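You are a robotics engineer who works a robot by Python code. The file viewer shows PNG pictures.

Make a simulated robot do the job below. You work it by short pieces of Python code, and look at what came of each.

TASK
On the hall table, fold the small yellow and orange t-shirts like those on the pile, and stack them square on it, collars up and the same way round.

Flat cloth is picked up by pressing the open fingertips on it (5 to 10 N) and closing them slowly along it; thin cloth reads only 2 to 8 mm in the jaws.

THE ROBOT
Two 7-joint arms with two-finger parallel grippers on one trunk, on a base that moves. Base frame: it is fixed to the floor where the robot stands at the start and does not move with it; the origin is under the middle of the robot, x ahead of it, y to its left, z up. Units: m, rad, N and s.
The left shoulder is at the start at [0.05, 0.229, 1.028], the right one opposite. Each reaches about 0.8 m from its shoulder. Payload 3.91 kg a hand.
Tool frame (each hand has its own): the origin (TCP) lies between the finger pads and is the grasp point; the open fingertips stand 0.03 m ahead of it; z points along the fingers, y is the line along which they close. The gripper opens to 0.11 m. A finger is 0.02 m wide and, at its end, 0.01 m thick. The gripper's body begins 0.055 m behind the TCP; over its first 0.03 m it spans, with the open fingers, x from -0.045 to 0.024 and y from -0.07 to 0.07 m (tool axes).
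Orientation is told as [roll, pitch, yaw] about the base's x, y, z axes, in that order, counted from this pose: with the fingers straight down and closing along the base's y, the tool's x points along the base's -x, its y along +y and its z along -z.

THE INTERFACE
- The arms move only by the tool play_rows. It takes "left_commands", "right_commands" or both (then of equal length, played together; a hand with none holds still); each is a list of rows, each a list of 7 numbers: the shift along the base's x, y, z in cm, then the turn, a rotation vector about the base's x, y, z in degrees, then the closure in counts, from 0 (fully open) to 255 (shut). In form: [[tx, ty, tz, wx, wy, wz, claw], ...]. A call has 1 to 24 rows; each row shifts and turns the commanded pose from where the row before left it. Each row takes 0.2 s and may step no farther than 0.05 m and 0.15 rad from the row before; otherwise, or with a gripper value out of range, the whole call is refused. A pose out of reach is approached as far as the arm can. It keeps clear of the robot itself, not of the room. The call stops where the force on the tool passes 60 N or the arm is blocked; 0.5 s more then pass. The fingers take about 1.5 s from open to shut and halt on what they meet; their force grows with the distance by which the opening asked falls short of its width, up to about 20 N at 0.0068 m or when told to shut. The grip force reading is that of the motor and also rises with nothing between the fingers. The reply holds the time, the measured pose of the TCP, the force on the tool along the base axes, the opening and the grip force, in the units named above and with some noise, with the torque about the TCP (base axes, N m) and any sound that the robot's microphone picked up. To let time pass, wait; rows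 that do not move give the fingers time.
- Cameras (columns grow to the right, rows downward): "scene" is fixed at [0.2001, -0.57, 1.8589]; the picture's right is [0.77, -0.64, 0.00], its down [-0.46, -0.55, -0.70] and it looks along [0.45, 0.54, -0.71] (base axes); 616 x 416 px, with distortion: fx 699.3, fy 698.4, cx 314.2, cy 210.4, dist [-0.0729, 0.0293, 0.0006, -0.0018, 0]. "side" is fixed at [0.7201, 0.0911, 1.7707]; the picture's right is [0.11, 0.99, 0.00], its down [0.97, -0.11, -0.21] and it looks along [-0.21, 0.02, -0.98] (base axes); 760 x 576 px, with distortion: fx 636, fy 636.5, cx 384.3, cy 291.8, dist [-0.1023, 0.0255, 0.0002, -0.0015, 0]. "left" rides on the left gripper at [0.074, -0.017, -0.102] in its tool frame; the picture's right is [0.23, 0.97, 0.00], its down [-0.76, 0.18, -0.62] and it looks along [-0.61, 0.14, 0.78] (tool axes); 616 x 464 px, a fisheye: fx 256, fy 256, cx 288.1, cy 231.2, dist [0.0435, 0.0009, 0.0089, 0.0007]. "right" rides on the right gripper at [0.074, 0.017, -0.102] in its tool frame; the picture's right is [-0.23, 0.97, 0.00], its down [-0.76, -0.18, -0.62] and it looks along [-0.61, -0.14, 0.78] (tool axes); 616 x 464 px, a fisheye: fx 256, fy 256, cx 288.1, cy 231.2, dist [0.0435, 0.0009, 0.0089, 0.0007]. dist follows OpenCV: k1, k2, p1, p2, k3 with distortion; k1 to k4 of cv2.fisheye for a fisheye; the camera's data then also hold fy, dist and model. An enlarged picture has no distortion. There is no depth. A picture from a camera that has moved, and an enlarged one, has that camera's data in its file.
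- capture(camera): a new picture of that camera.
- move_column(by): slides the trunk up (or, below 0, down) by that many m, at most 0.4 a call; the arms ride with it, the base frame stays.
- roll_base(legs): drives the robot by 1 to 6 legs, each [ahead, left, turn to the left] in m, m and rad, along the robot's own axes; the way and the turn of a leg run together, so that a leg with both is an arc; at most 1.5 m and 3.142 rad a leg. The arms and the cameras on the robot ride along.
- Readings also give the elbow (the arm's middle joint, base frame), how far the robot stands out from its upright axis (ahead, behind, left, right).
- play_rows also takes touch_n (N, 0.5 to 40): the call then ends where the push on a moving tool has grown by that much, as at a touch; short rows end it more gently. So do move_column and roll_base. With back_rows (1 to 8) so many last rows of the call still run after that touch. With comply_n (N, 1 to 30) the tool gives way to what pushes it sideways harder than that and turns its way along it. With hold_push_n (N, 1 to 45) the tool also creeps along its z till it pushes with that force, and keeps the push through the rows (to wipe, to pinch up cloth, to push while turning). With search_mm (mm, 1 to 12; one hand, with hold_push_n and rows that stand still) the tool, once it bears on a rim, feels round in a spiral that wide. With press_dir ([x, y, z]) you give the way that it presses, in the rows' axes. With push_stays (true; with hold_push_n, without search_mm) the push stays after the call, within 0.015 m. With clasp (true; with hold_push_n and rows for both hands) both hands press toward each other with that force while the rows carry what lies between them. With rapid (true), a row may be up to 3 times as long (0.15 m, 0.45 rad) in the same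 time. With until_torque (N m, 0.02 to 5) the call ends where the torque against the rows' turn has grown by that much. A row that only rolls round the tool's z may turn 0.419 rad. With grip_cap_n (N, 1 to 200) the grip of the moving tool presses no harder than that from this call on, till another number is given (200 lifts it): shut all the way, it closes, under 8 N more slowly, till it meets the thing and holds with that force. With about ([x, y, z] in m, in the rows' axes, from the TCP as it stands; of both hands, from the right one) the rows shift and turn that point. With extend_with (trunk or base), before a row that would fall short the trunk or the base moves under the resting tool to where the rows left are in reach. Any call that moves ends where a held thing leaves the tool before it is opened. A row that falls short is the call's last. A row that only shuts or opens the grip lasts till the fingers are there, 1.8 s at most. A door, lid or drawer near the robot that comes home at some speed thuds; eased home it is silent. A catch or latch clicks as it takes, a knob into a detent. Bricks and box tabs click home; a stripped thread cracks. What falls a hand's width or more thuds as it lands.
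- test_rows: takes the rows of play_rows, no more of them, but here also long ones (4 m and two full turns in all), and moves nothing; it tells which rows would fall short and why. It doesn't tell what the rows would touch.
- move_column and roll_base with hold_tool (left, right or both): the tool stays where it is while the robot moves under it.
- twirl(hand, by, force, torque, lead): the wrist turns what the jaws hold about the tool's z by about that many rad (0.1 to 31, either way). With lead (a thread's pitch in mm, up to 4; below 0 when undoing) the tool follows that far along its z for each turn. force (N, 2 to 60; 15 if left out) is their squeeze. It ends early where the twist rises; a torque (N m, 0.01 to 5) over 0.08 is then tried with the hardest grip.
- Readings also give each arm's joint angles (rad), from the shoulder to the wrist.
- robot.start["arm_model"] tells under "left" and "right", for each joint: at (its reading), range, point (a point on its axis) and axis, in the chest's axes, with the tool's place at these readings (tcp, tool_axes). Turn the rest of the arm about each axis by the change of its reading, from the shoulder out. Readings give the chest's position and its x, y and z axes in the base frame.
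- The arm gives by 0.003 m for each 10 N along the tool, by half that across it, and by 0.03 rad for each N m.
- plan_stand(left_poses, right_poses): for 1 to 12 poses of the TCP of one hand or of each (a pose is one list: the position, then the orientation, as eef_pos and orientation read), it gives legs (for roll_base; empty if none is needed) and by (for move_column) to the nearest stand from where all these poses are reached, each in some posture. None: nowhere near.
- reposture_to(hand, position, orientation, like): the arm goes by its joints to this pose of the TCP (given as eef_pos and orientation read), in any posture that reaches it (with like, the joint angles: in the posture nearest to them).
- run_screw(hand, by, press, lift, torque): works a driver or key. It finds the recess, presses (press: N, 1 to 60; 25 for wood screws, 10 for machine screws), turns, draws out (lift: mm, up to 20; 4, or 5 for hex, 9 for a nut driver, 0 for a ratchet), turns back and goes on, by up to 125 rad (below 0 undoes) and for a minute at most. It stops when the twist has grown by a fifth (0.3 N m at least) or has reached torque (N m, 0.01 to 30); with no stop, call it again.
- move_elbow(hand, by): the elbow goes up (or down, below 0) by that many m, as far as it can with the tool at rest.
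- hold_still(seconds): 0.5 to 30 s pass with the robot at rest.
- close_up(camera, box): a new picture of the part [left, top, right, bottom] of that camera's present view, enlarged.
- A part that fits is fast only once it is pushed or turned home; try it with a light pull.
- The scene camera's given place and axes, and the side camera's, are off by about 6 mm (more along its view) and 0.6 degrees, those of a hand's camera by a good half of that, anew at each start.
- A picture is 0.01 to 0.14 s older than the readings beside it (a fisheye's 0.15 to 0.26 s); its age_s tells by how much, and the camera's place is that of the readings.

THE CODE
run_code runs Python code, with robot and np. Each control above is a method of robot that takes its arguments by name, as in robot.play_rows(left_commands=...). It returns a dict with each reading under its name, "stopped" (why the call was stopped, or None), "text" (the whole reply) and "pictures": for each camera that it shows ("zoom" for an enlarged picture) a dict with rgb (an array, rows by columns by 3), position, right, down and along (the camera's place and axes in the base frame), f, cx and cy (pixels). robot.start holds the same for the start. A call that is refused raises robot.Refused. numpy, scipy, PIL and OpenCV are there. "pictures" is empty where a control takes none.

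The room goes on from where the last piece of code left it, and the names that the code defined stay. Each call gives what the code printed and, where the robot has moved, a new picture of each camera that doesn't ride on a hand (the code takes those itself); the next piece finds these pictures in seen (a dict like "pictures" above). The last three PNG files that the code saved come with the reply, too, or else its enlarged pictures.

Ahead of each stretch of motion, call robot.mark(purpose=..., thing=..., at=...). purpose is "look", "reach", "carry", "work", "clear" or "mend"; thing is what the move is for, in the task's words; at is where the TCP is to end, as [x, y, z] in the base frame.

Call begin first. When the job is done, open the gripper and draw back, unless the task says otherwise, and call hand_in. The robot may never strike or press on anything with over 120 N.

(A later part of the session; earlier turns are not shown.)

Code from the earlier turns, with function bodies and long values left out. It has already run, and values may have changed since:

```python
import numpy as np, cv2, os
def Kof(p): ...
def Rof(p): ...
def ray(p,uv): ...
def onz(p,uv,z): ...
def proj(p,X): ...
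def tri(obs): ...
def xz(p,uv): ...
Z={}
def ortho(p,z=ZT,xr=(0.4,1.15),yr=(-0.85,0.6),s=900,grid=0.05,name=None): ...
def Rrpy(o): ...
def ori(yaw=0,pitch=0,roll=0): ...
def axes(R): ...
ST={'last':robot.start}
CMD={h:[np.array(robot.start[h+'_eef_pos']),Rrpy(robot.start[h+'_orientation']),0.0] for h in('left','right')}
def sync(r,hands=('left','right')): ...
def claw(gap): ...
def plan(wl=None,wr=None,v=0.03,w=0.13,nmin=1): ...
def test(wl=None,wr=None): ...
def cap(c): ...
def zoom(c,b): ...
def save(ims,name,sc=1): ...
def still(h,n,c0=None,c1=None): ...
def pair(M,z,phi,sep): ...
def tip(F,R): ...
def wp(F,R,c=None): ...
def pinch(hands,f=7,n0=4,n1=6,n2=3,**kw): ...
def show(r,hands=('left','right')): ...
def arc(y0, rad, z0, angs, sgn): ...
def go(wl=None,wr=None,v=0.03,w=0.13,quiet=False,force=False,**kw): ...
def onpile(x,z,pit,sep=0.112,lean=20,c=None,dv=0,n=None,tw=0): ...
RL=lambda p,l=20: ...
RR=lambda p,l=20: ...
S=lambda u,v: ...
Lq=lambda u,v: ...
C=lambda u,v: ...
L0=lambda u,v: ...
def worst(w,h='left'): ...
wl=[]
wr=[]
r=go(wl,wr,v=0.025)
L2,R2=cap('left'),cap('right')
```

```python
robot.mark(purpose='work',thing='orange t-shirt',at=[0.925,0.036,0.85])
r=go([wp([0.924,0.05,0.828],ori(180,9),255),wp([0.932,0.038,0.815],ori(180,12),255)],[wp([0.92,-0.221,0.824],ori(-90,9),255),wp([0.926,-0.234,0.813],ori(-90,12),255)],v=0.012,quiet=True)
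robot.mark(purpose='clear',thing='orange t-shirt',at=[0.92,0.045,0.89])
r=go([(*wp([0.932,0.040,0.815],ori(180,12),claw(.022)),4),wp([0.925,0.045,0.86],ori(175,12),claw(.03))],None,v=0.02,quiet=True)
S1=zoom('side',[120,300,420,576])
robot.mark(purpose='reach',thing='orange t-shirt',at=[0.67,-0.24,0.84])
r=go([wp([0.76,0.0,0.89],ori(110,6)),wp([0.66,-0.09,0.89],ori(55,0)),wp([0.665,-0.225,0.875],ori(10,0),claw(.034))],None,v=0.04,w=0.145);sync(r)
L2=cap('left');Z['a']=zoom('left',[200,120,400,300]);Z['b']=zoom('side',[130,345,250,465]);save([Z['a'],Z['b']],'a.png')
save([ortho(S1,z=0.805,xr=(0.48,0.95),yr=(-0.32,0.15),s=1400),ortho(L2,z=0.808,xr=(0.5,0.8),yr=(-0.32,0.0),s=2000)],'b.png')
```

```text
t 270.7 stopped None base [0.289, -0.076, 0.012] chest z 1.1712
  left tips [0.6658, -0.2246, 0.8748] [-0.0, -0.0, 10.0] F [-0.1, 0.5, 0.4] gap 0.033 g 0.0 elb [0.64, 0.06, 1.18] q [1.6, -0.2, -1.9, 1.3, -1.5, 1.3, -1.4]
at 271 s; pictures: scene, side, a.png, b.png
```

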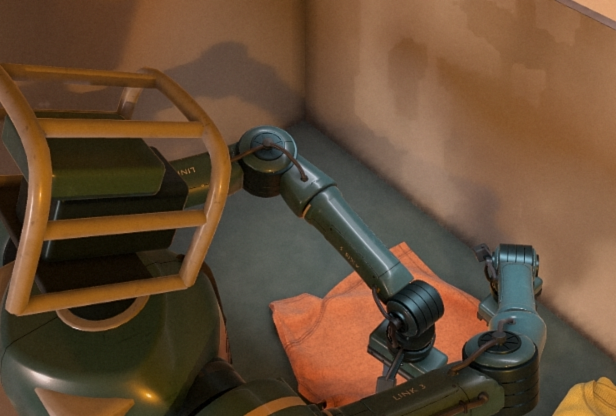

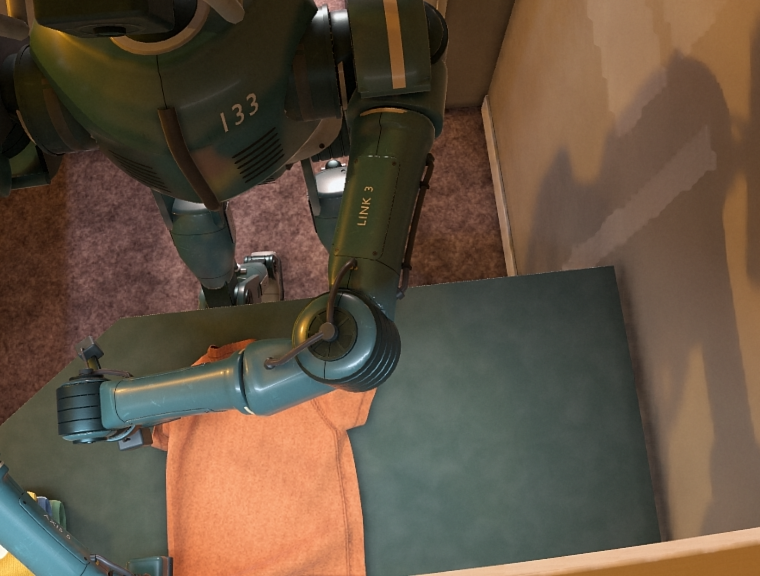

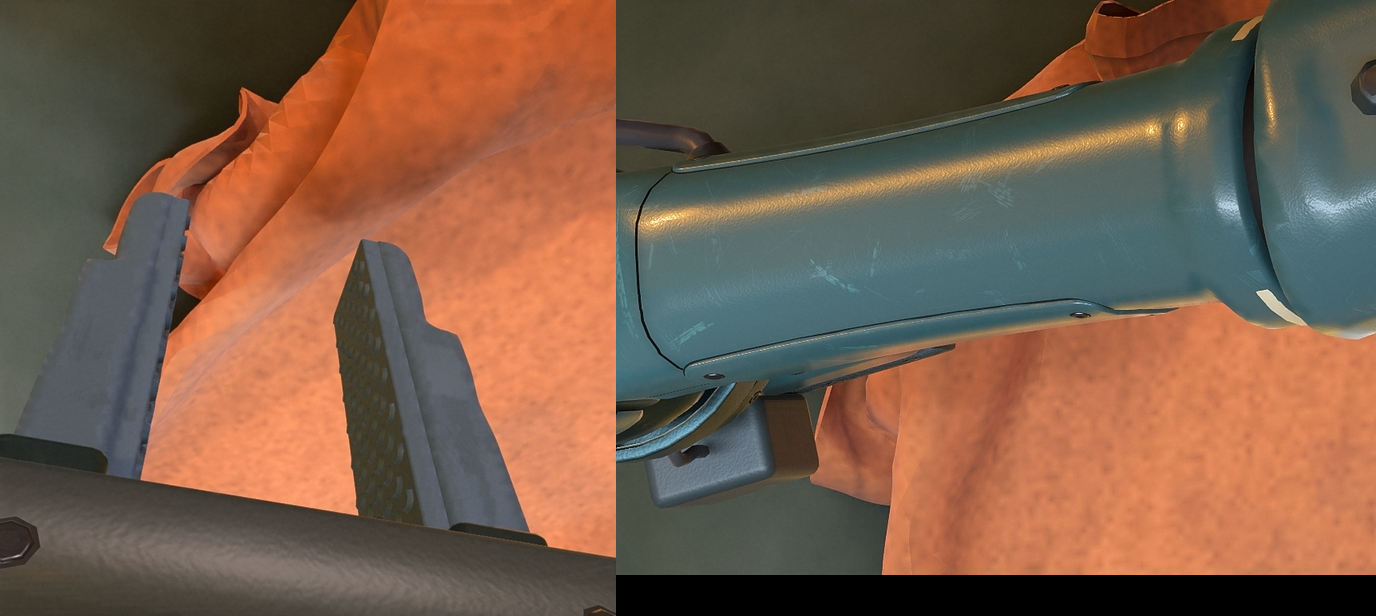

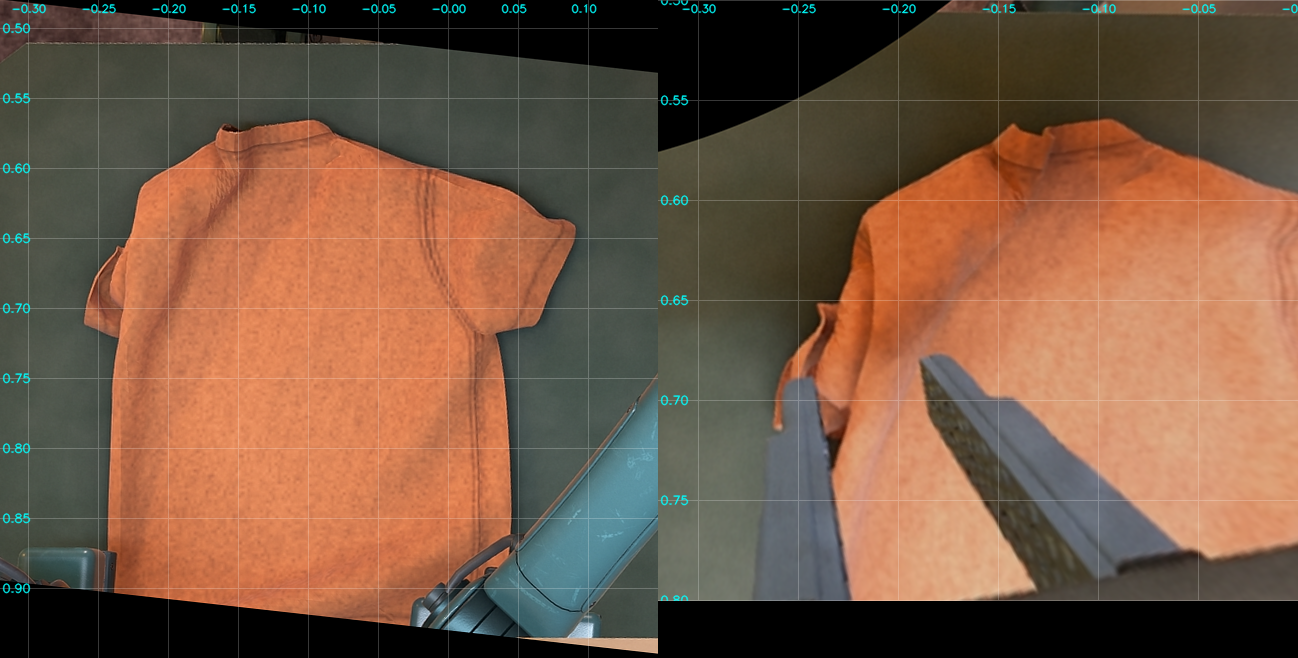

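```python
def orth_uv(p,x,y,z=0.805): return (p,tuple(proj(p,[x,y,z])[0]))
im=ortho(S1,z=0.805,xr=(0.59,0.75),yr=(-0.28,-0.18),s=4000,grid=0.02);Z['c']=zoom('left',[225,135,305,225]);save([im,Z['c']],'a.png')
print(tri([orth_uv(S1,0.656,-0.237),(Z['a'],(243,89))]))
print(tri([orth_uv(S1,0.711,-0.260),(Z['a'],(104,247))]))
print(tri([orth_uv(S1,0.611,-0.218),(L2,tuple(proj(L2,[0.604,-0.216,0.808])[0]))]))
```

```text
(array([ 0.65525104, -0.23899169,  0.79819837]), [0.0004, 0.0004])
(array([ 0.71186182, -0.26016771,  0.80911565]), [0.0018, 0.0018])
(array([ 0.60758024, -0.21666761,  0.80578729]), [0.0037, 0.0037])
at 271 s; pictures: a.png
```

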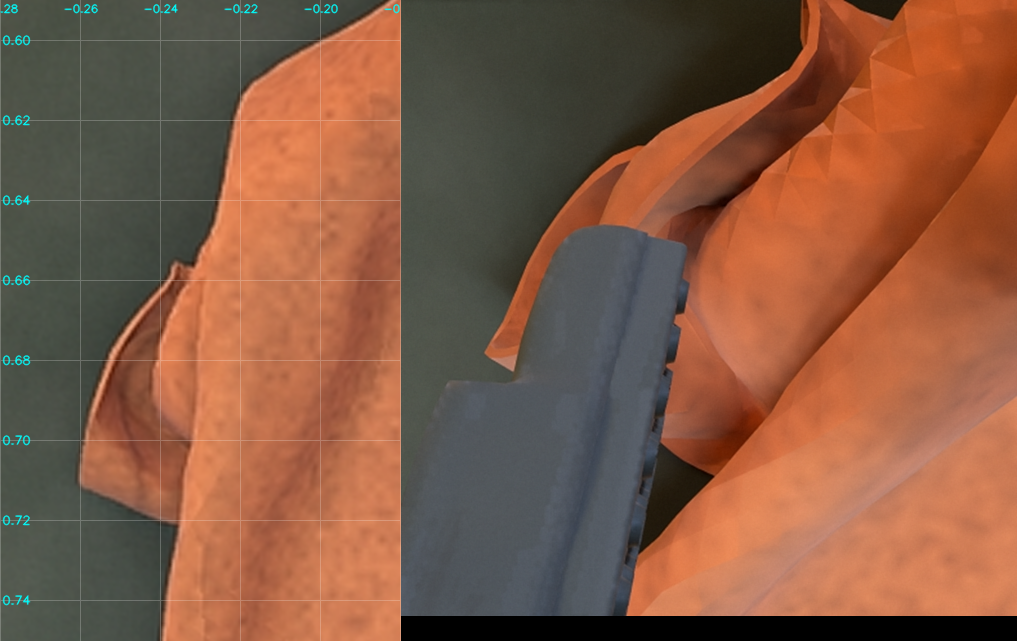

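```python
CMD['right'][2]=255
robot.mark(purpose='reach',thing='orange t-shirt',at=[0.686,-0.253,0.835])
r=go([wp([0.686,-0.255,0.838],ori(69),claw(.026)),wp([0.686,-0.253,0.810],ori(69))],None,v=0.018,w=0.145,quiet=True)
r=pinch(['left'],f=6,n0=4,n1=6,n2=3)
a=zoom('left',[200,90,380,270])
robot.mark(purpose='work',thing='orange t-shirt',at=[0.69,-0.305,0.85])
r=go([(None,None,255,2),wp([0.686,-0.27,0.815],ori(78),255),wp([0.688,-0.305,0.82],ori(105),255)],None,v=0.012);sync(r)
L2=cap('left');save([a,L2],'a.png',0.9)
save([ortho(L2,z=0.808,xr=(0.5,0.85),yr=(-0.38,-0.05),s=1700),ortho(zoom('side',[100,300,400,576]),z=0.805,xr=(0.5,0.95),yr=(-0.38,0.12),s=1400)],'b.png')
```

```text
t 281.1 stopped None base [0.289, -0.076, 0.012] chest z 1.1711
  left tips [0.6849, -0.2537, 0.8056] [0.0, 0.0, 69.0] F [-1.4, -0.2, 7.1] gap 0.0041 g 7.0 elb [0.61, 0.02, 1.13] q [1.5, -0.4, -2.0, 1.0, -1.4, 1.2, -0.6]
Traceback (most recent call last):
  File "code76", line 8, in <module>
    r=go([(None,None,255,2),wp([0.686,-0.27,0.815],ori(78),255),wp([0.688,-0.305,0.82],ori(105),255)],None,v=0.012);sync(r)
  File "code53", line 7, in go
    if 'every row is in reach' not in t and not force: raise RuntimeError(t)
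                                                       ^^^^^^^^^^^^^^^^^^^^^
RuntimeError: left hand would fall short: row 4 (row 4: joint 2 at its end (1 is at the shoulder); short by 0.034 m and 0.436 rad; no clear posture reaches the last pose from here; it does with the base 0.0 m ahead and -0.1 to the left; it does with the tool turned by [-0.14, -0.227, 0.0] rad about the base axes; with extend_with the robot looks for a place from which the rows are in reach)
at 281 s; pictures: scene, side, 377_zoom.png
```

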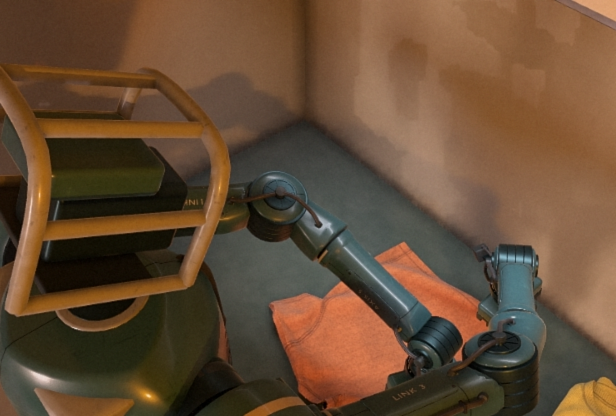

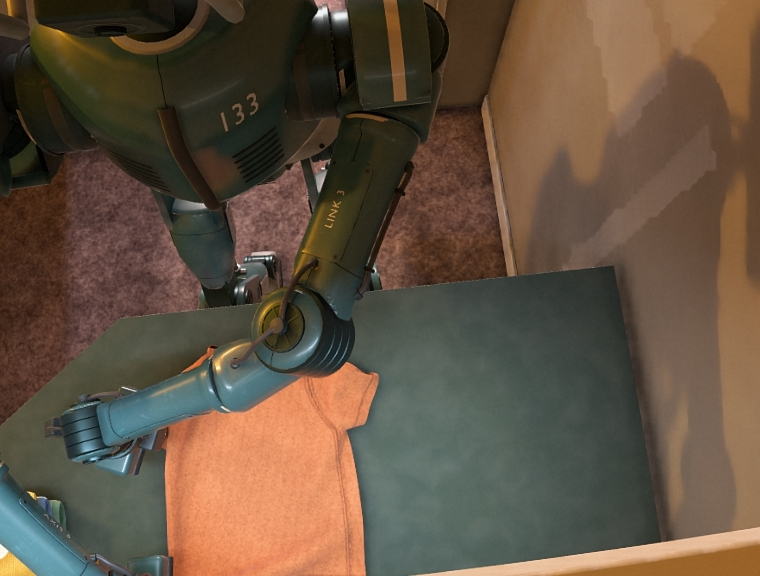

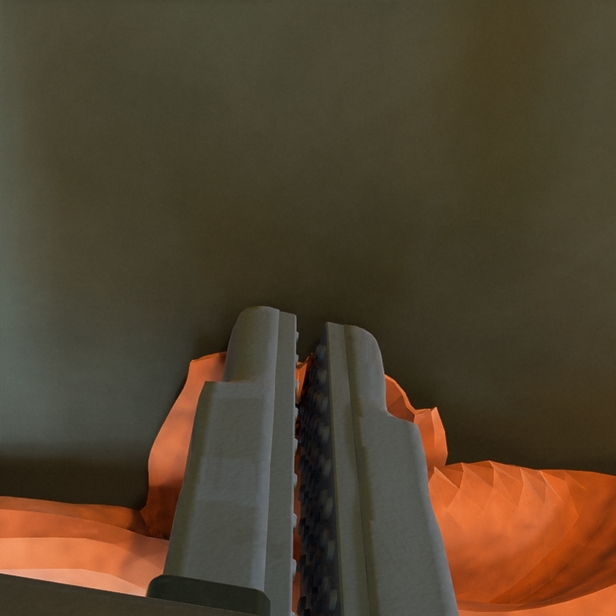

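```python
show(ST['last'])
robot.mark(purpose='work',thing='orange t-shirt',at=[0.688,-0.294,0.85])
r=go([(None,None,255,2),wp([0.686,-0.27,0.816],ori(78,0,-9),255),wp([0.688,-0.305,0.822],ori(100,0,-22),255)],None,v=0.012);sync(r)
L2=cap('left');save([L2],'a.png')
save([ortho(L2,z=0.808,xr=(0.5,0.85),yr=(-0.38,-0.05),s=1700),ortho(zoom('side',[100,300,400,576]),z=0.805,xr=(0.5,0.95),yr=(-0.38,0.12),s=1400)],'b.png')
```

```text
t 281.1 stopped None base [0.289, -0.076, 0.012] chest z 1.1711
  left tips [0.6849, -0.2537, 0.8056] [0.0, 0.0, 69.0] F [-1.4, -0.2, 7.1] gap 0.0041 g 7.0 elb [0.61, 0.02, 1.13] q [1.5, -0.4, -2.0, 1.0, -1.4, 1.2, -0.6]
  right tips [0.9255, -0.2337, 0.8132] [12.0, 0.0, -90.0] F [0.0, -0.1, 0.0] gap 0.0027 g 20.0 elb [0.64, -0.38, 1.14] q [1.5, 0.3, -2.0, 0.9, -1.5, 1.0, -0.9]
t 283.1 stopped None base [0.289, -0.076, 0.012] chest z 1.171
  left tips [0.6879, -0.3049, 0.8216] [4.0, 22.0, 101.0] F [0.4, 0.8, 0.3] gap 0.0037 g 6.8 elb [0.63, 0.06, 1.12] q [1.4, -0.3, -1.9, 1.2, -1.5, 0.9, 0.0]
at 283 s; pictures: scene, side, a.png, b.png
```

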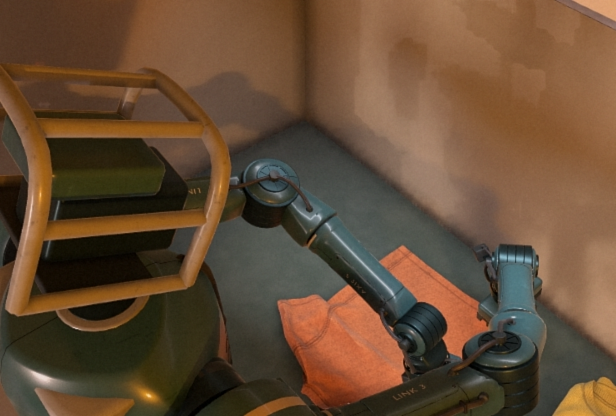

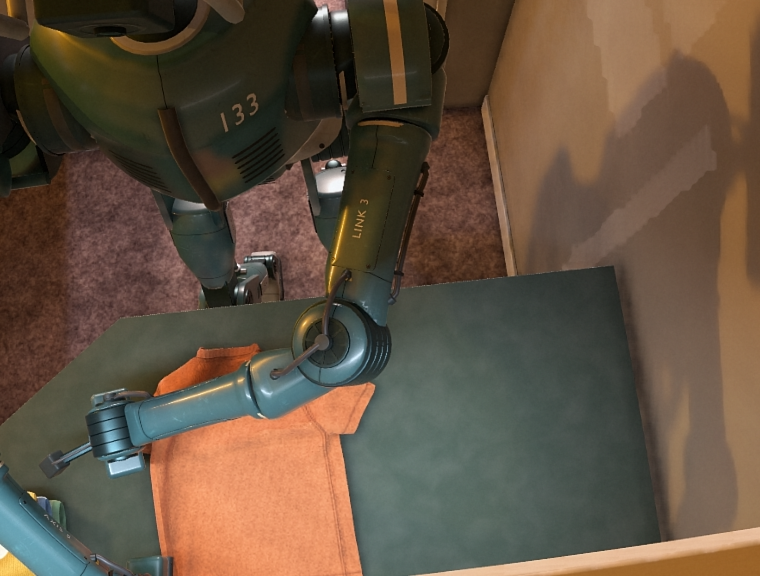

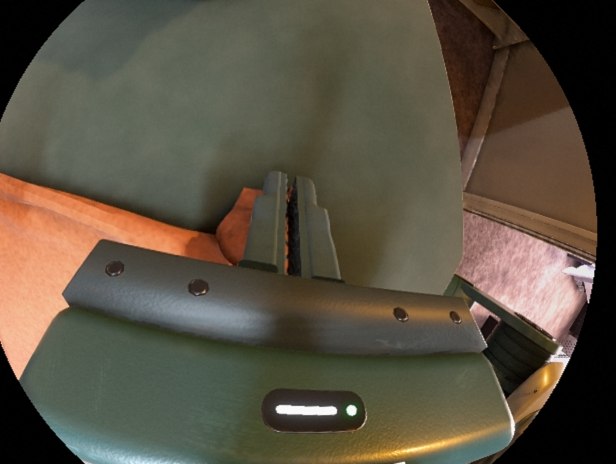

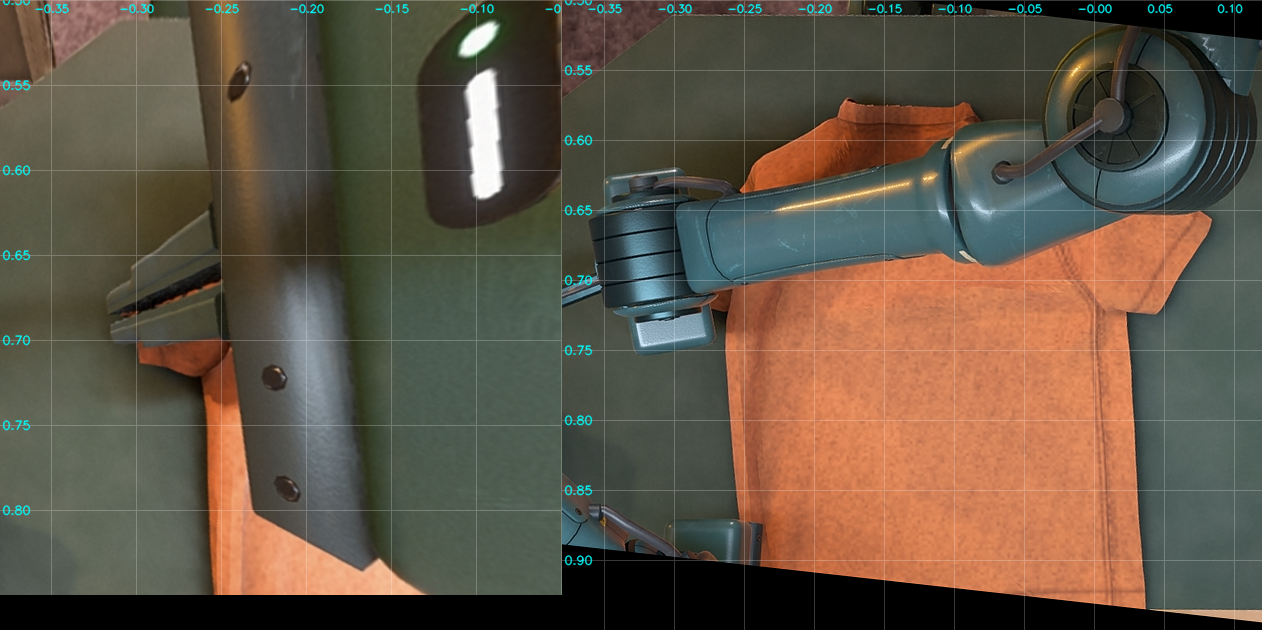

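```python
r=go([wp([0.705,-0.314,0.824],ori(108,3,-24),255),wp([0.722,-0.316,0.822],ori(115,5,-26),255)],None,v=0.01);sync(r)
save([zoom('right',[0,240,130,350]),zoom('scene',[320,330,470,416])],'a.png')
save([ortho(zoom('side',[100,300,400,576]),z=0.805,xr=(0.5,0.95),yr=(-0.38,0.12),s=1400),zoom('left',[180,150,400,300])],'b.png')
```

```text
t 284.6 stopped None base [0.2889, -0.076, 0.012] chest z 1.171
  left tips [0.7232, -0.3154, 0.8219] [8.0, 25.0, 118.0] F [-0.7, 0.9, 0.1] gap 0.0037 g 6.8 elb [0.63, 0.05, 1.12] q [1.4, -0.3, -1.9, 1.1, -1.6, 0.8, 0.2]
at 285 s; pictures: scene, side, a.png, b.png
```

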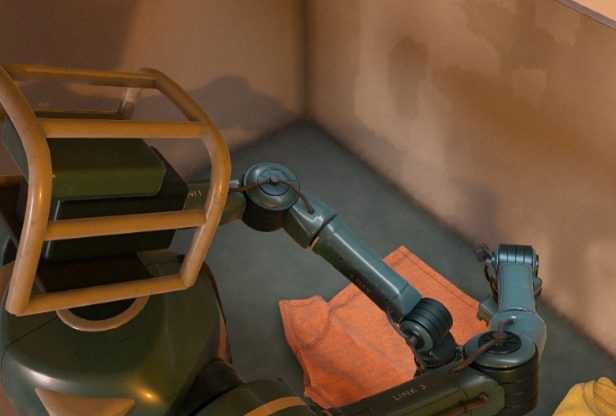

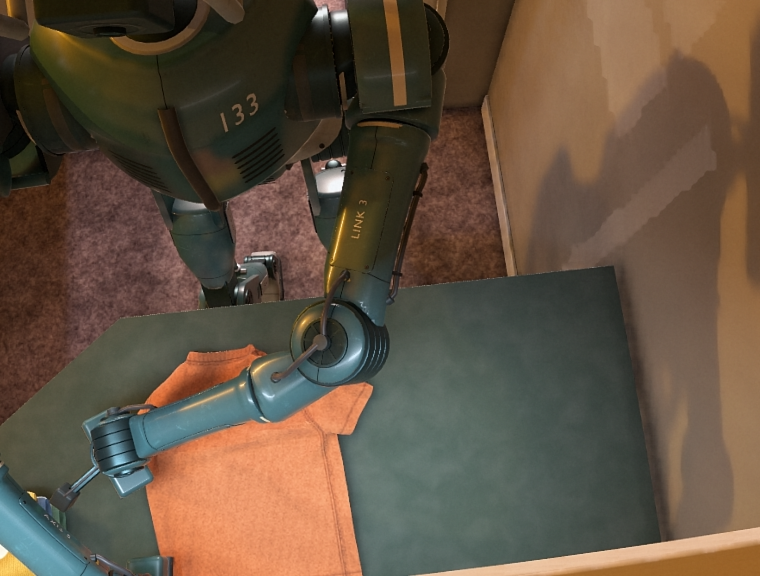

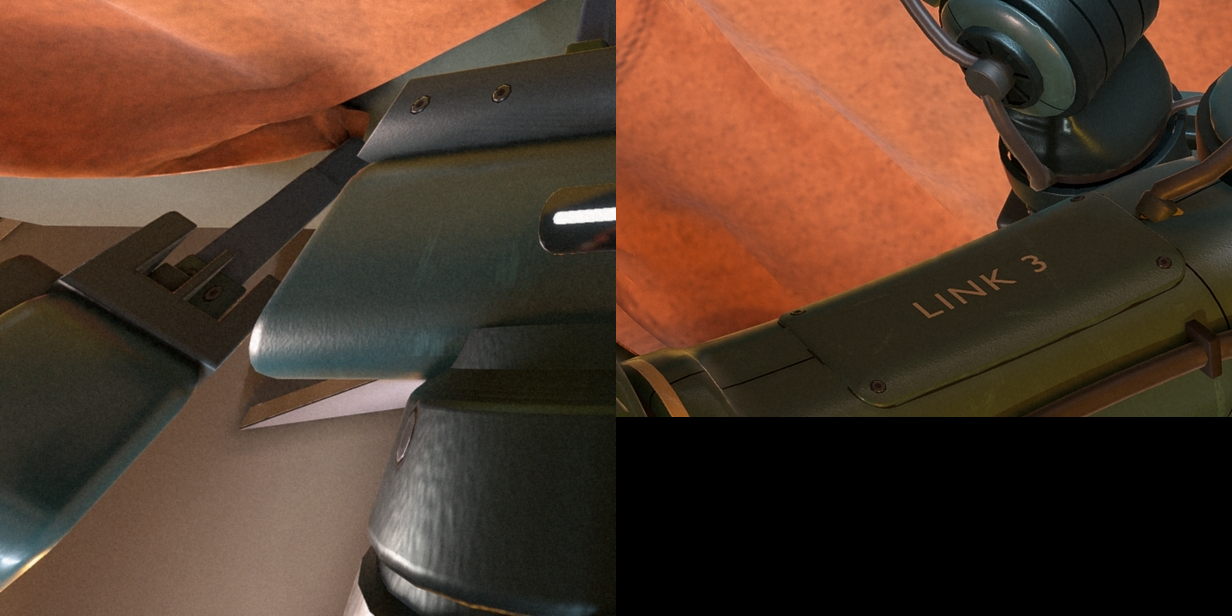

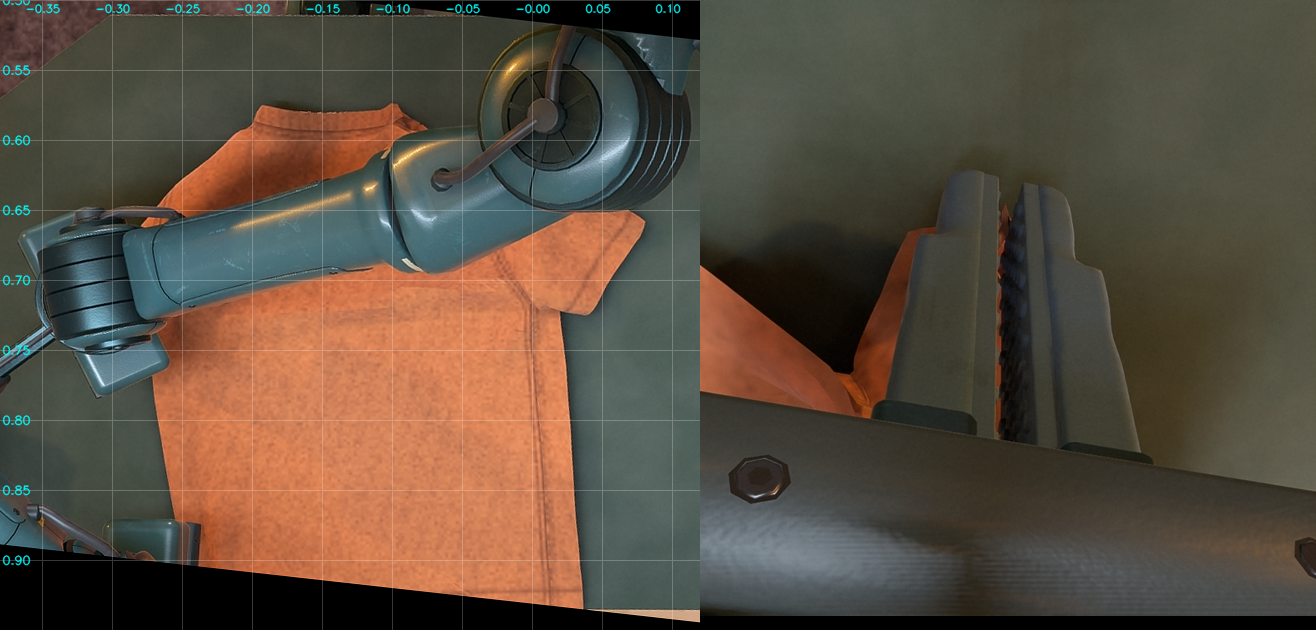

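```python
def foldpath(G,P0,u,n,angs,fr,z0,zend,short=0.005):
    G=np.array(G[:2]);s=(G-P0)@u;d=(G-P0)@n;out=[]
    for a,f in zip(angs,fr):
        p=P0+s*u+n*d*f*np.cos(np.radians(a));out.append([p[0],p[1],z0+d*f*np.sin(np.radians(a))])
    p=P0+s*u-n*(d-short);out.append([p[0],p[1],zend]);return out,d
u=np.array([0.997,0.075]);n=np.array([0.075,-0.997]);P0=np.array([0.58,-0.230])
angs=[35,62,90,118,145];fr=[0.97,0.95,0.95,0.93,0.92]
A,dA=foldpath([0.723,-0.315],P0,u,n,angs,fr,0.806,0.818);B,dB=foldpath([0.933,-0.25],P0,u,n,angs,fr,0.803,0.813);print(dA,dB,A[-1],B[-1])
tl=[(None,None,255,2)]+[wp(p,ori(115-45*a/180,5*(1-a/180),-26+6*np.sin(np.radians(a))),255) for p,a in zip(A,angs+[180])]
tr=[wp([0.932,-0.249,0.816],ori(-90,14),255)]+[wp(p,ori(-90,14+4*a/180,-14*a/180),255) for p,a in zip(B,angs+[180])]
robot.mark(purpose='work',thing='orange t-shirt',at=[0.71,-0.12,0.845])
r=go(tl,tr,v=0.016);sync(r)
L2,R2=cap('left'),cap('right');save([L2,R2],'a.png')
save([ortho(zoom('side',[130,320,400,576]),z=0.807,xr=(0.53,0.95),yr=(-0.3,0.1),s=1500),zoom('scene',[265,240,500,416])],'b.png')
```

```text
0.09546999999999999 0.046415 [np.float64(0.709002162), np.float64(-0.12958671000000005), 0.818] [np.float64(0.9262835520000001), np.float64(-0.16242616999999998), 0.813]
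t 289.1 stopped None base [0.289, -0.076, 0.012] chest z 1.167
  left tips [0.7089, -0.1297, 0.8175] [-10.0, 24.0, 68.0] F [-0.7, 0.3, 0.4] gap 0.0037 g 6.4 elb [0.64, 0.23, 1.13] q [1.5, 0.3, -1.9, 1.7, -1.6, 0.7, -0.6]
  right tips [0.9262, -0.1635, 0.8134] [18.0, -14.0, -90.0] F [-0.3, -0.5, 0.1] gap 0.0027 g 20.2 elb [0.65, -0.29, 1.14] q [1.5, 0.0, -2.2, 0.9, -1.6, 1.1, -0.6]
at 290 s; pictures: scene, side, a.png, b.png
```

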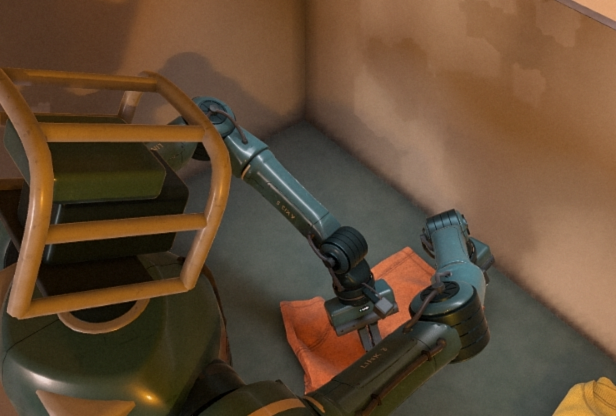

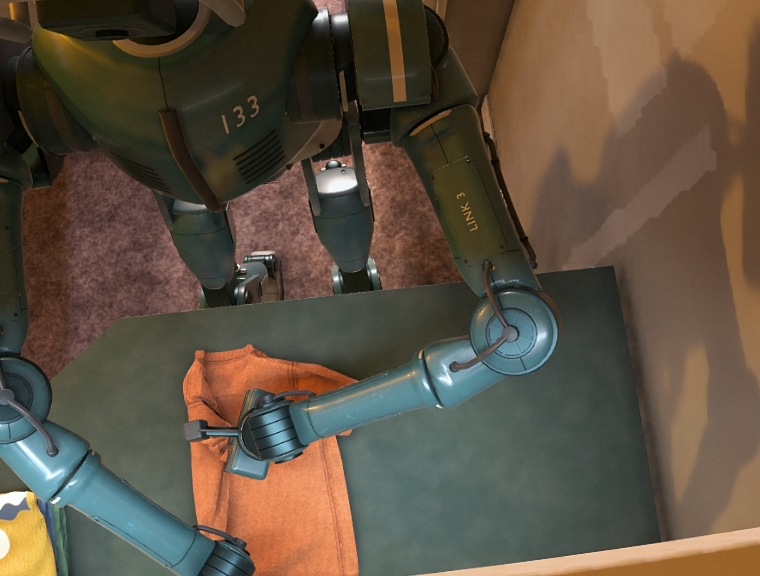

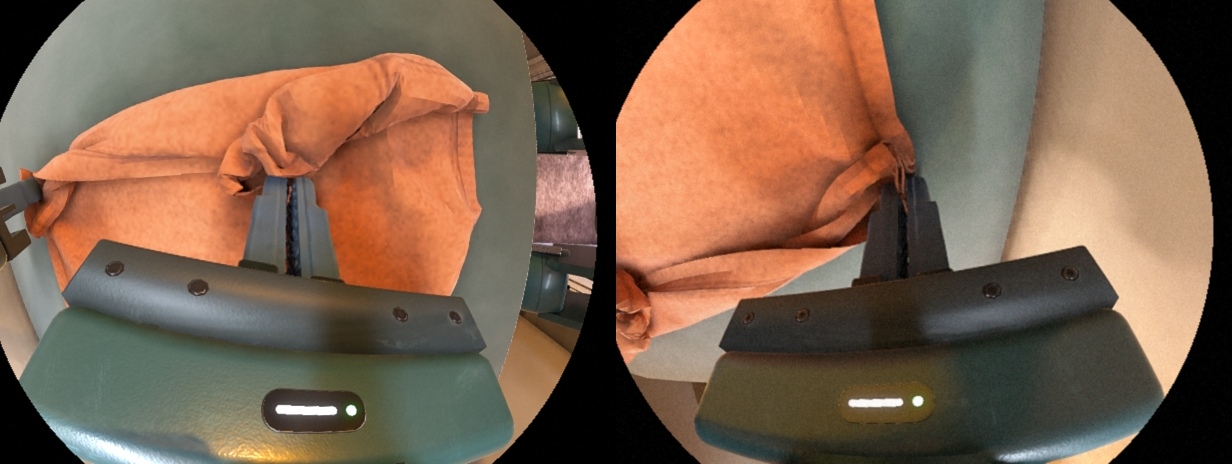

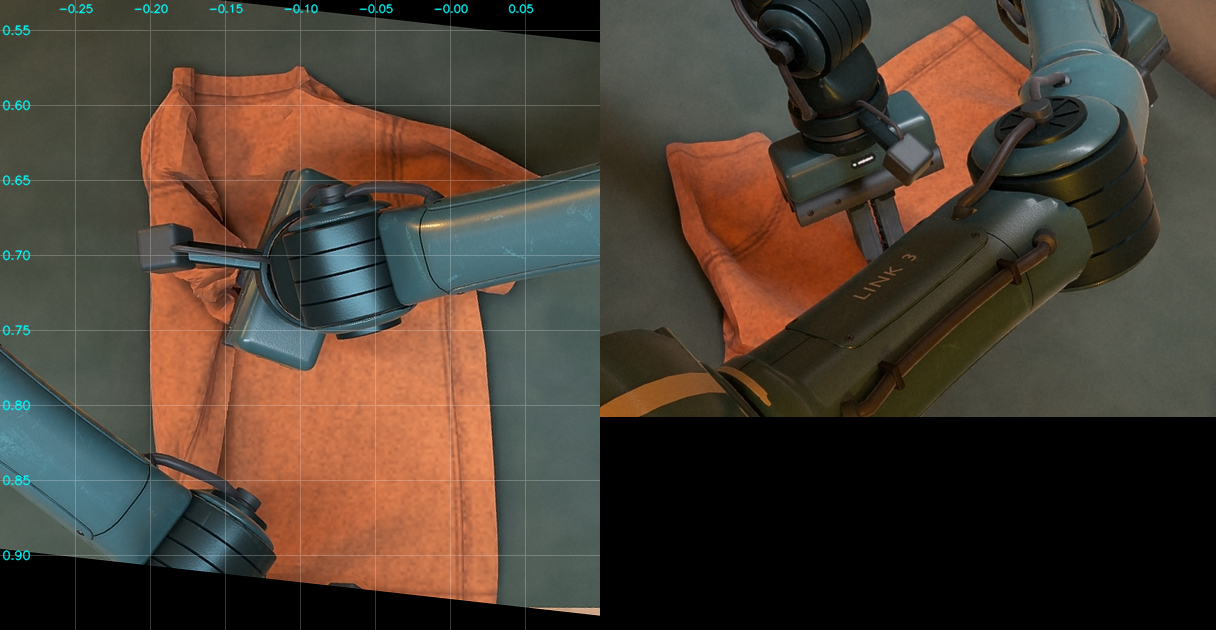

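```python
Z['a']=zoom('left',[205,35,500,260]);Z['b']=zoom('side',[170,335,290,520]);save([Z['a'],Z['b']],'a.png')
Z['c']=zoom('right',[160,110,330,290]);Z['d']=zoom('left',[10,90,270,260]);save([Z['c'],Z['d']],'b.png')
```

```text
at 290 s; pictures: a.png, b.png
```

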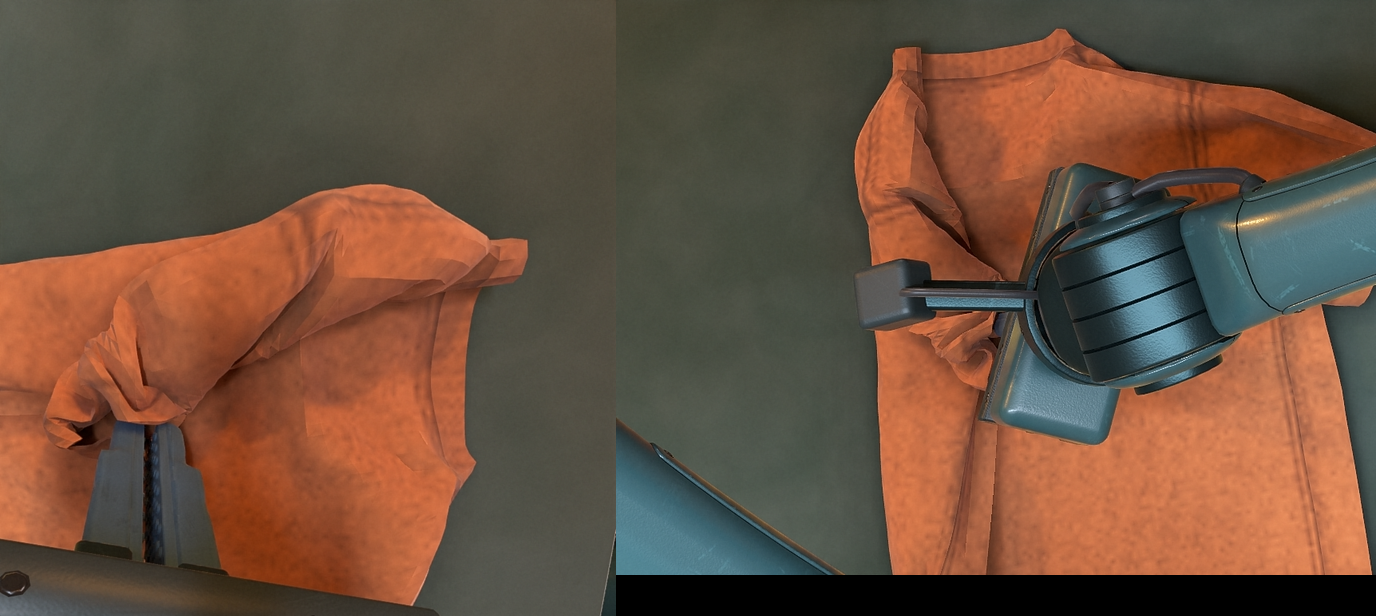

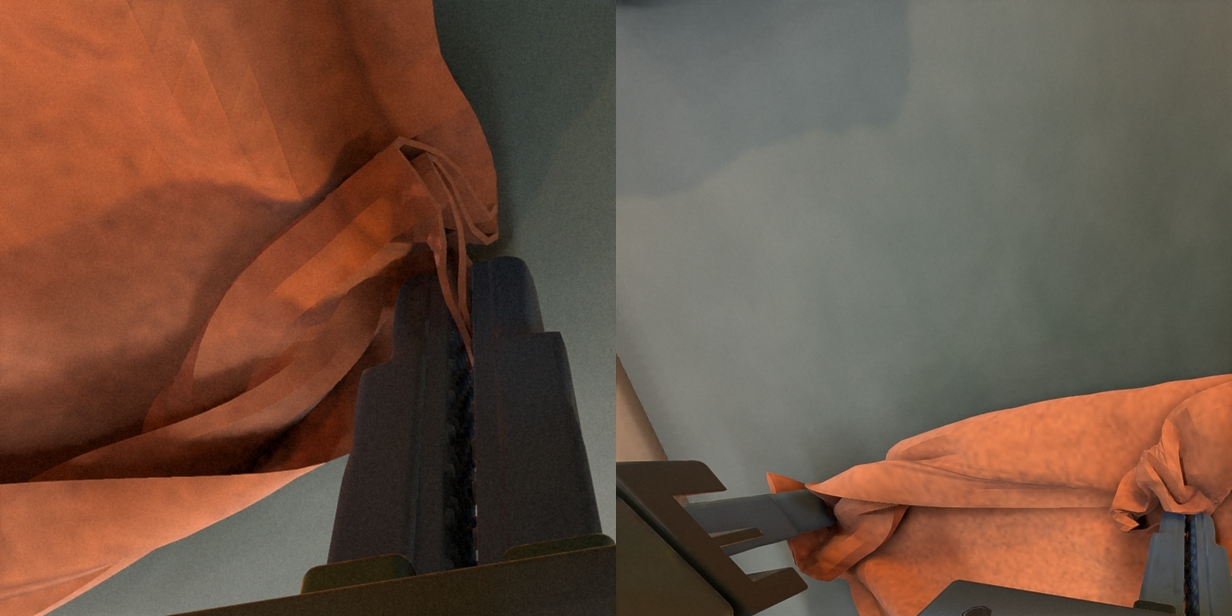

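```python
robot.mark(purpose='mend',thing='orange t-shirt',at=[0.72,-0.305,0.85])
tl=[wp(p,ori(115-45*a/180,5*(1-a/180),-26+6*np.sin(np.radians(a))),255) for p,a in list(zip(A,angs))[::-1]]+[wp([0.718,-0.316,0.815],ori(112,5,-26),255)]
tr=[wp(p,ori(-90,14+4*a/180,-14*a/180),255) for p,a in list(zip(B,angs))[::-1]]+[wp([0.933,-0.254,0.811],ori(-90,14),255)]
r=go(tl,tr,v=0.018,quiet=True)
r=go([(*wp([0.718,-0.316,0.816],ori(112,5,-26),claw(.02)),4),wp([0.71,-0.305,0.855],ori(100,3,-22),claw(.03)),wp([0.665,-0.285,0.885],ori(30,0,-16))],
     [(*wp([0.933,-0.254,0.814],ori(-90,14),claw(.02)),4),wp([0.93,-0.252,0.85],ori(-80,14),claw(.03)),wp([0.925,-0.245,0.87],ori(-10,15))],v=0.025,w=0.145);sync(r)
L2,R2=cap('left'),cap('right');save([L2,R2],'a.png')
save([ortho(L2,z=0.808,xr=(0.53,0.82),yr=(-0.38,-0.05),s=1900),ortho(R2,z=0.804,xr=(0.72,1.0),yr=(-0.33,0.0),s=1900)],'b.png')
```

```text
t 297.9 stopped None base [0.289, -0.076, 0.012] chest z 1.1702
  left tips [0.6655, -0.2848, 0.8865] [-14.0, 8.0, 29.0] F [-0.1, 0.4, 0.2] gap 0.0303 g 0.0 elb [0.64, 0.07, 1.17] q [1.6, -0.2, -1.8, 1.3, -1.5, 1.1, -1.1]
  right tips [0.9254, -0.2437, 0.8696] [3.0, -15.0, -10.0] F [0.0, -0.2, 0.1] gap 0.0303 g 0.0 elb [0.64, -0.41, 1.18] q [1.6, 0.4, -2.0, 1.1, -1.5, 1.0, -2.2]
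at 298 s; pictures: scene, side, a.png, b.png
```

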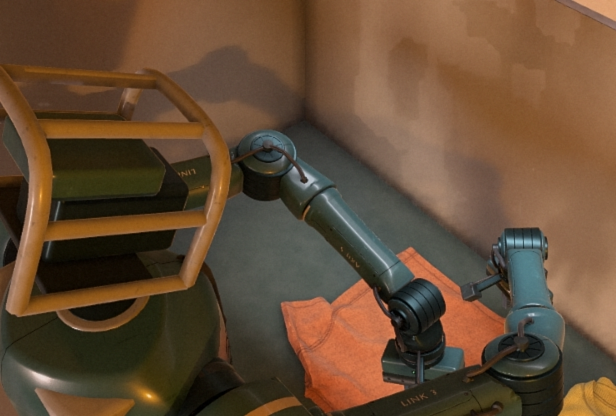

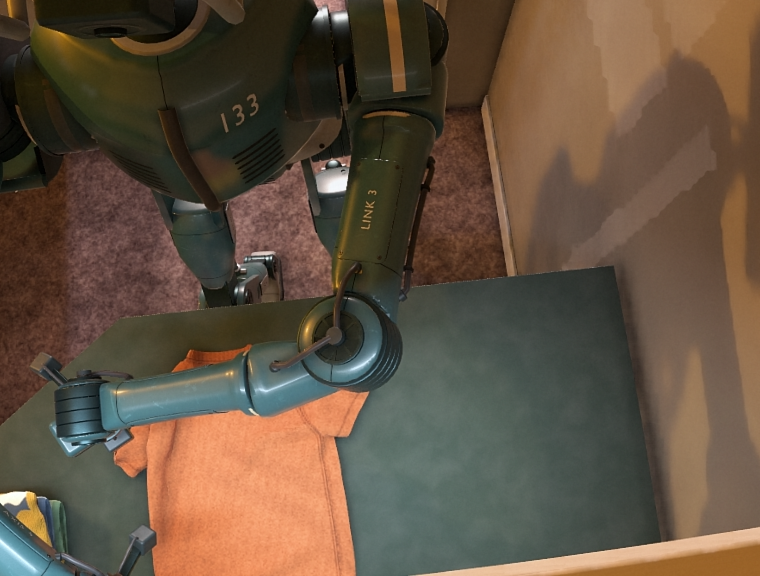

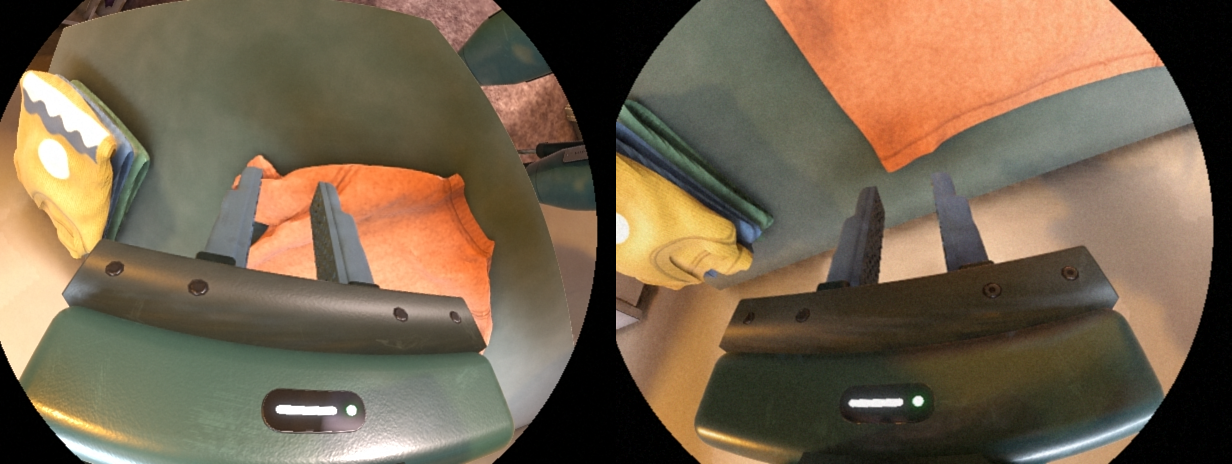

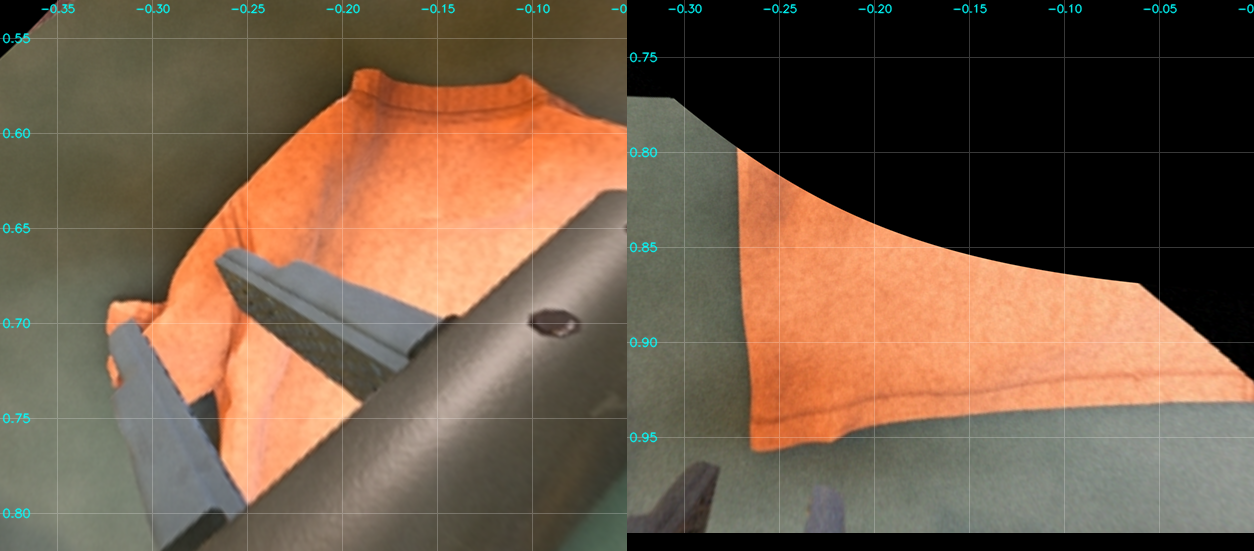

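```python
Z['a']=zoom('left',[215,135,335,255]);Z['b']=zoom('side',[100,420,180,490]);save([Z['a'],Z['b']],'a.png')
ortho(Z['b'],z=0.805,xr=(0.66,0.78),yr=(-0.35,-0.23),s=4000,grid=0.02,name='b.png');
```

```text
at 298 s; pictures: a.png, b.png
```

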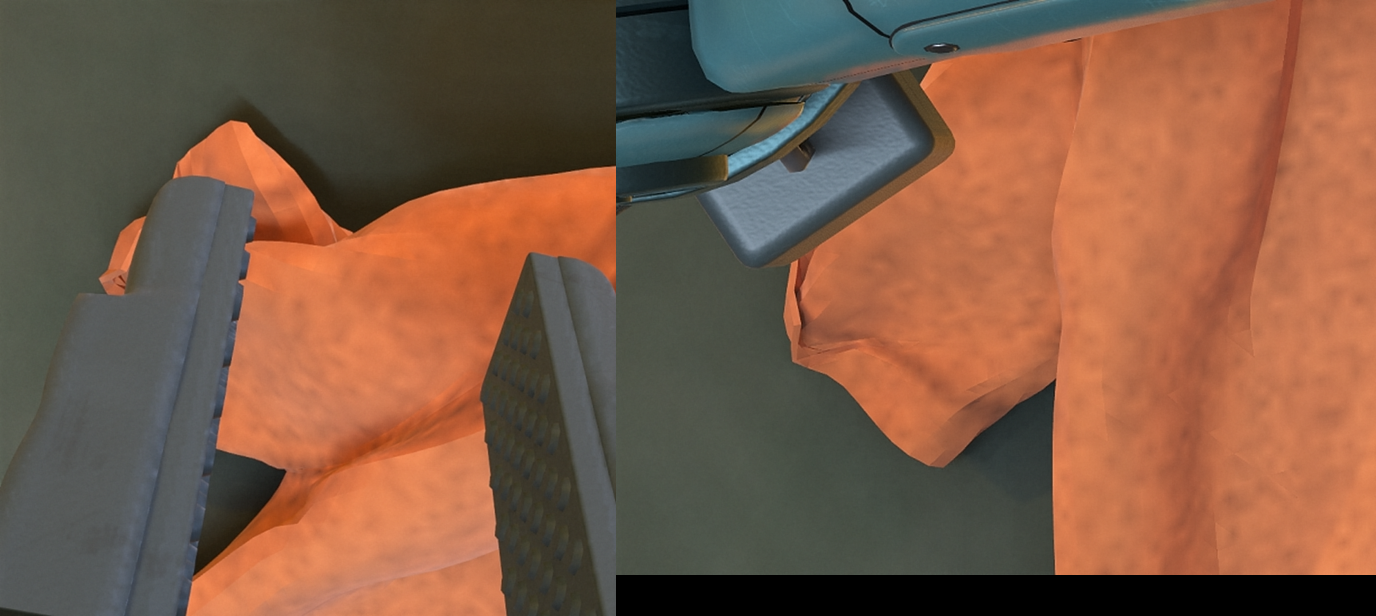

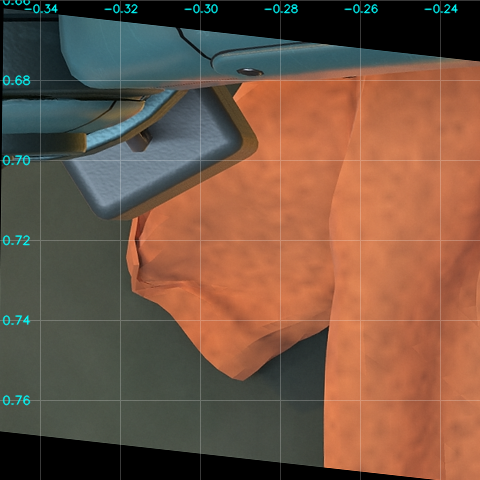

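```python
for p,l in [(0,0),(12,0),(20,0),(12,-4)]:
    print(p,l,end=' ');test([wp([0.693,-0.308,0.84],ori(5,p,l)),wp([0.693,-0.308,0.805],ori(5,p,l)),wp([0.665,-0.345,0.82],ori(25,p,-22))],None)
```

```text
0 0 left hand would fall short: row 1, 2, 3 (row 1: joint 2 at its end (1 is at the shoulder); short by 0.023 m and 0.192 rad; another posture of the arm reaches the last pose; with extend_with the robot looks for a place from which the rows are in reach)
12 0 left hand would fall short: row 1, 2, 3 (row 1: joint 2 at its end (1 is at the shoulder); short by 0.02 m and 0.192 rad; another posture of the arm reaches the last pose; with extend_with the robot looks for a place from which the rows are in reach)
20 0 left hand would fall short: row 1, 2, 3 (row 1: joint 2 at its end (1 is at the shoulder); short by 0.018 m and 0.192 rad; another posture of the arm reaches the last pose; with extend_with the robot looks for a place from which the rows are in reach)
12 -4 left hand would fall short: row 1, 2, 3 (row 1: joint 2 at its end (1 is at the shoulder); short by 0.011 m and 0.105 rad; another posture of the arm reaches the last pose; with extend_with the robot looks for a place from which the rows are in reach)
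at 298 s; pictures: scene, side
```

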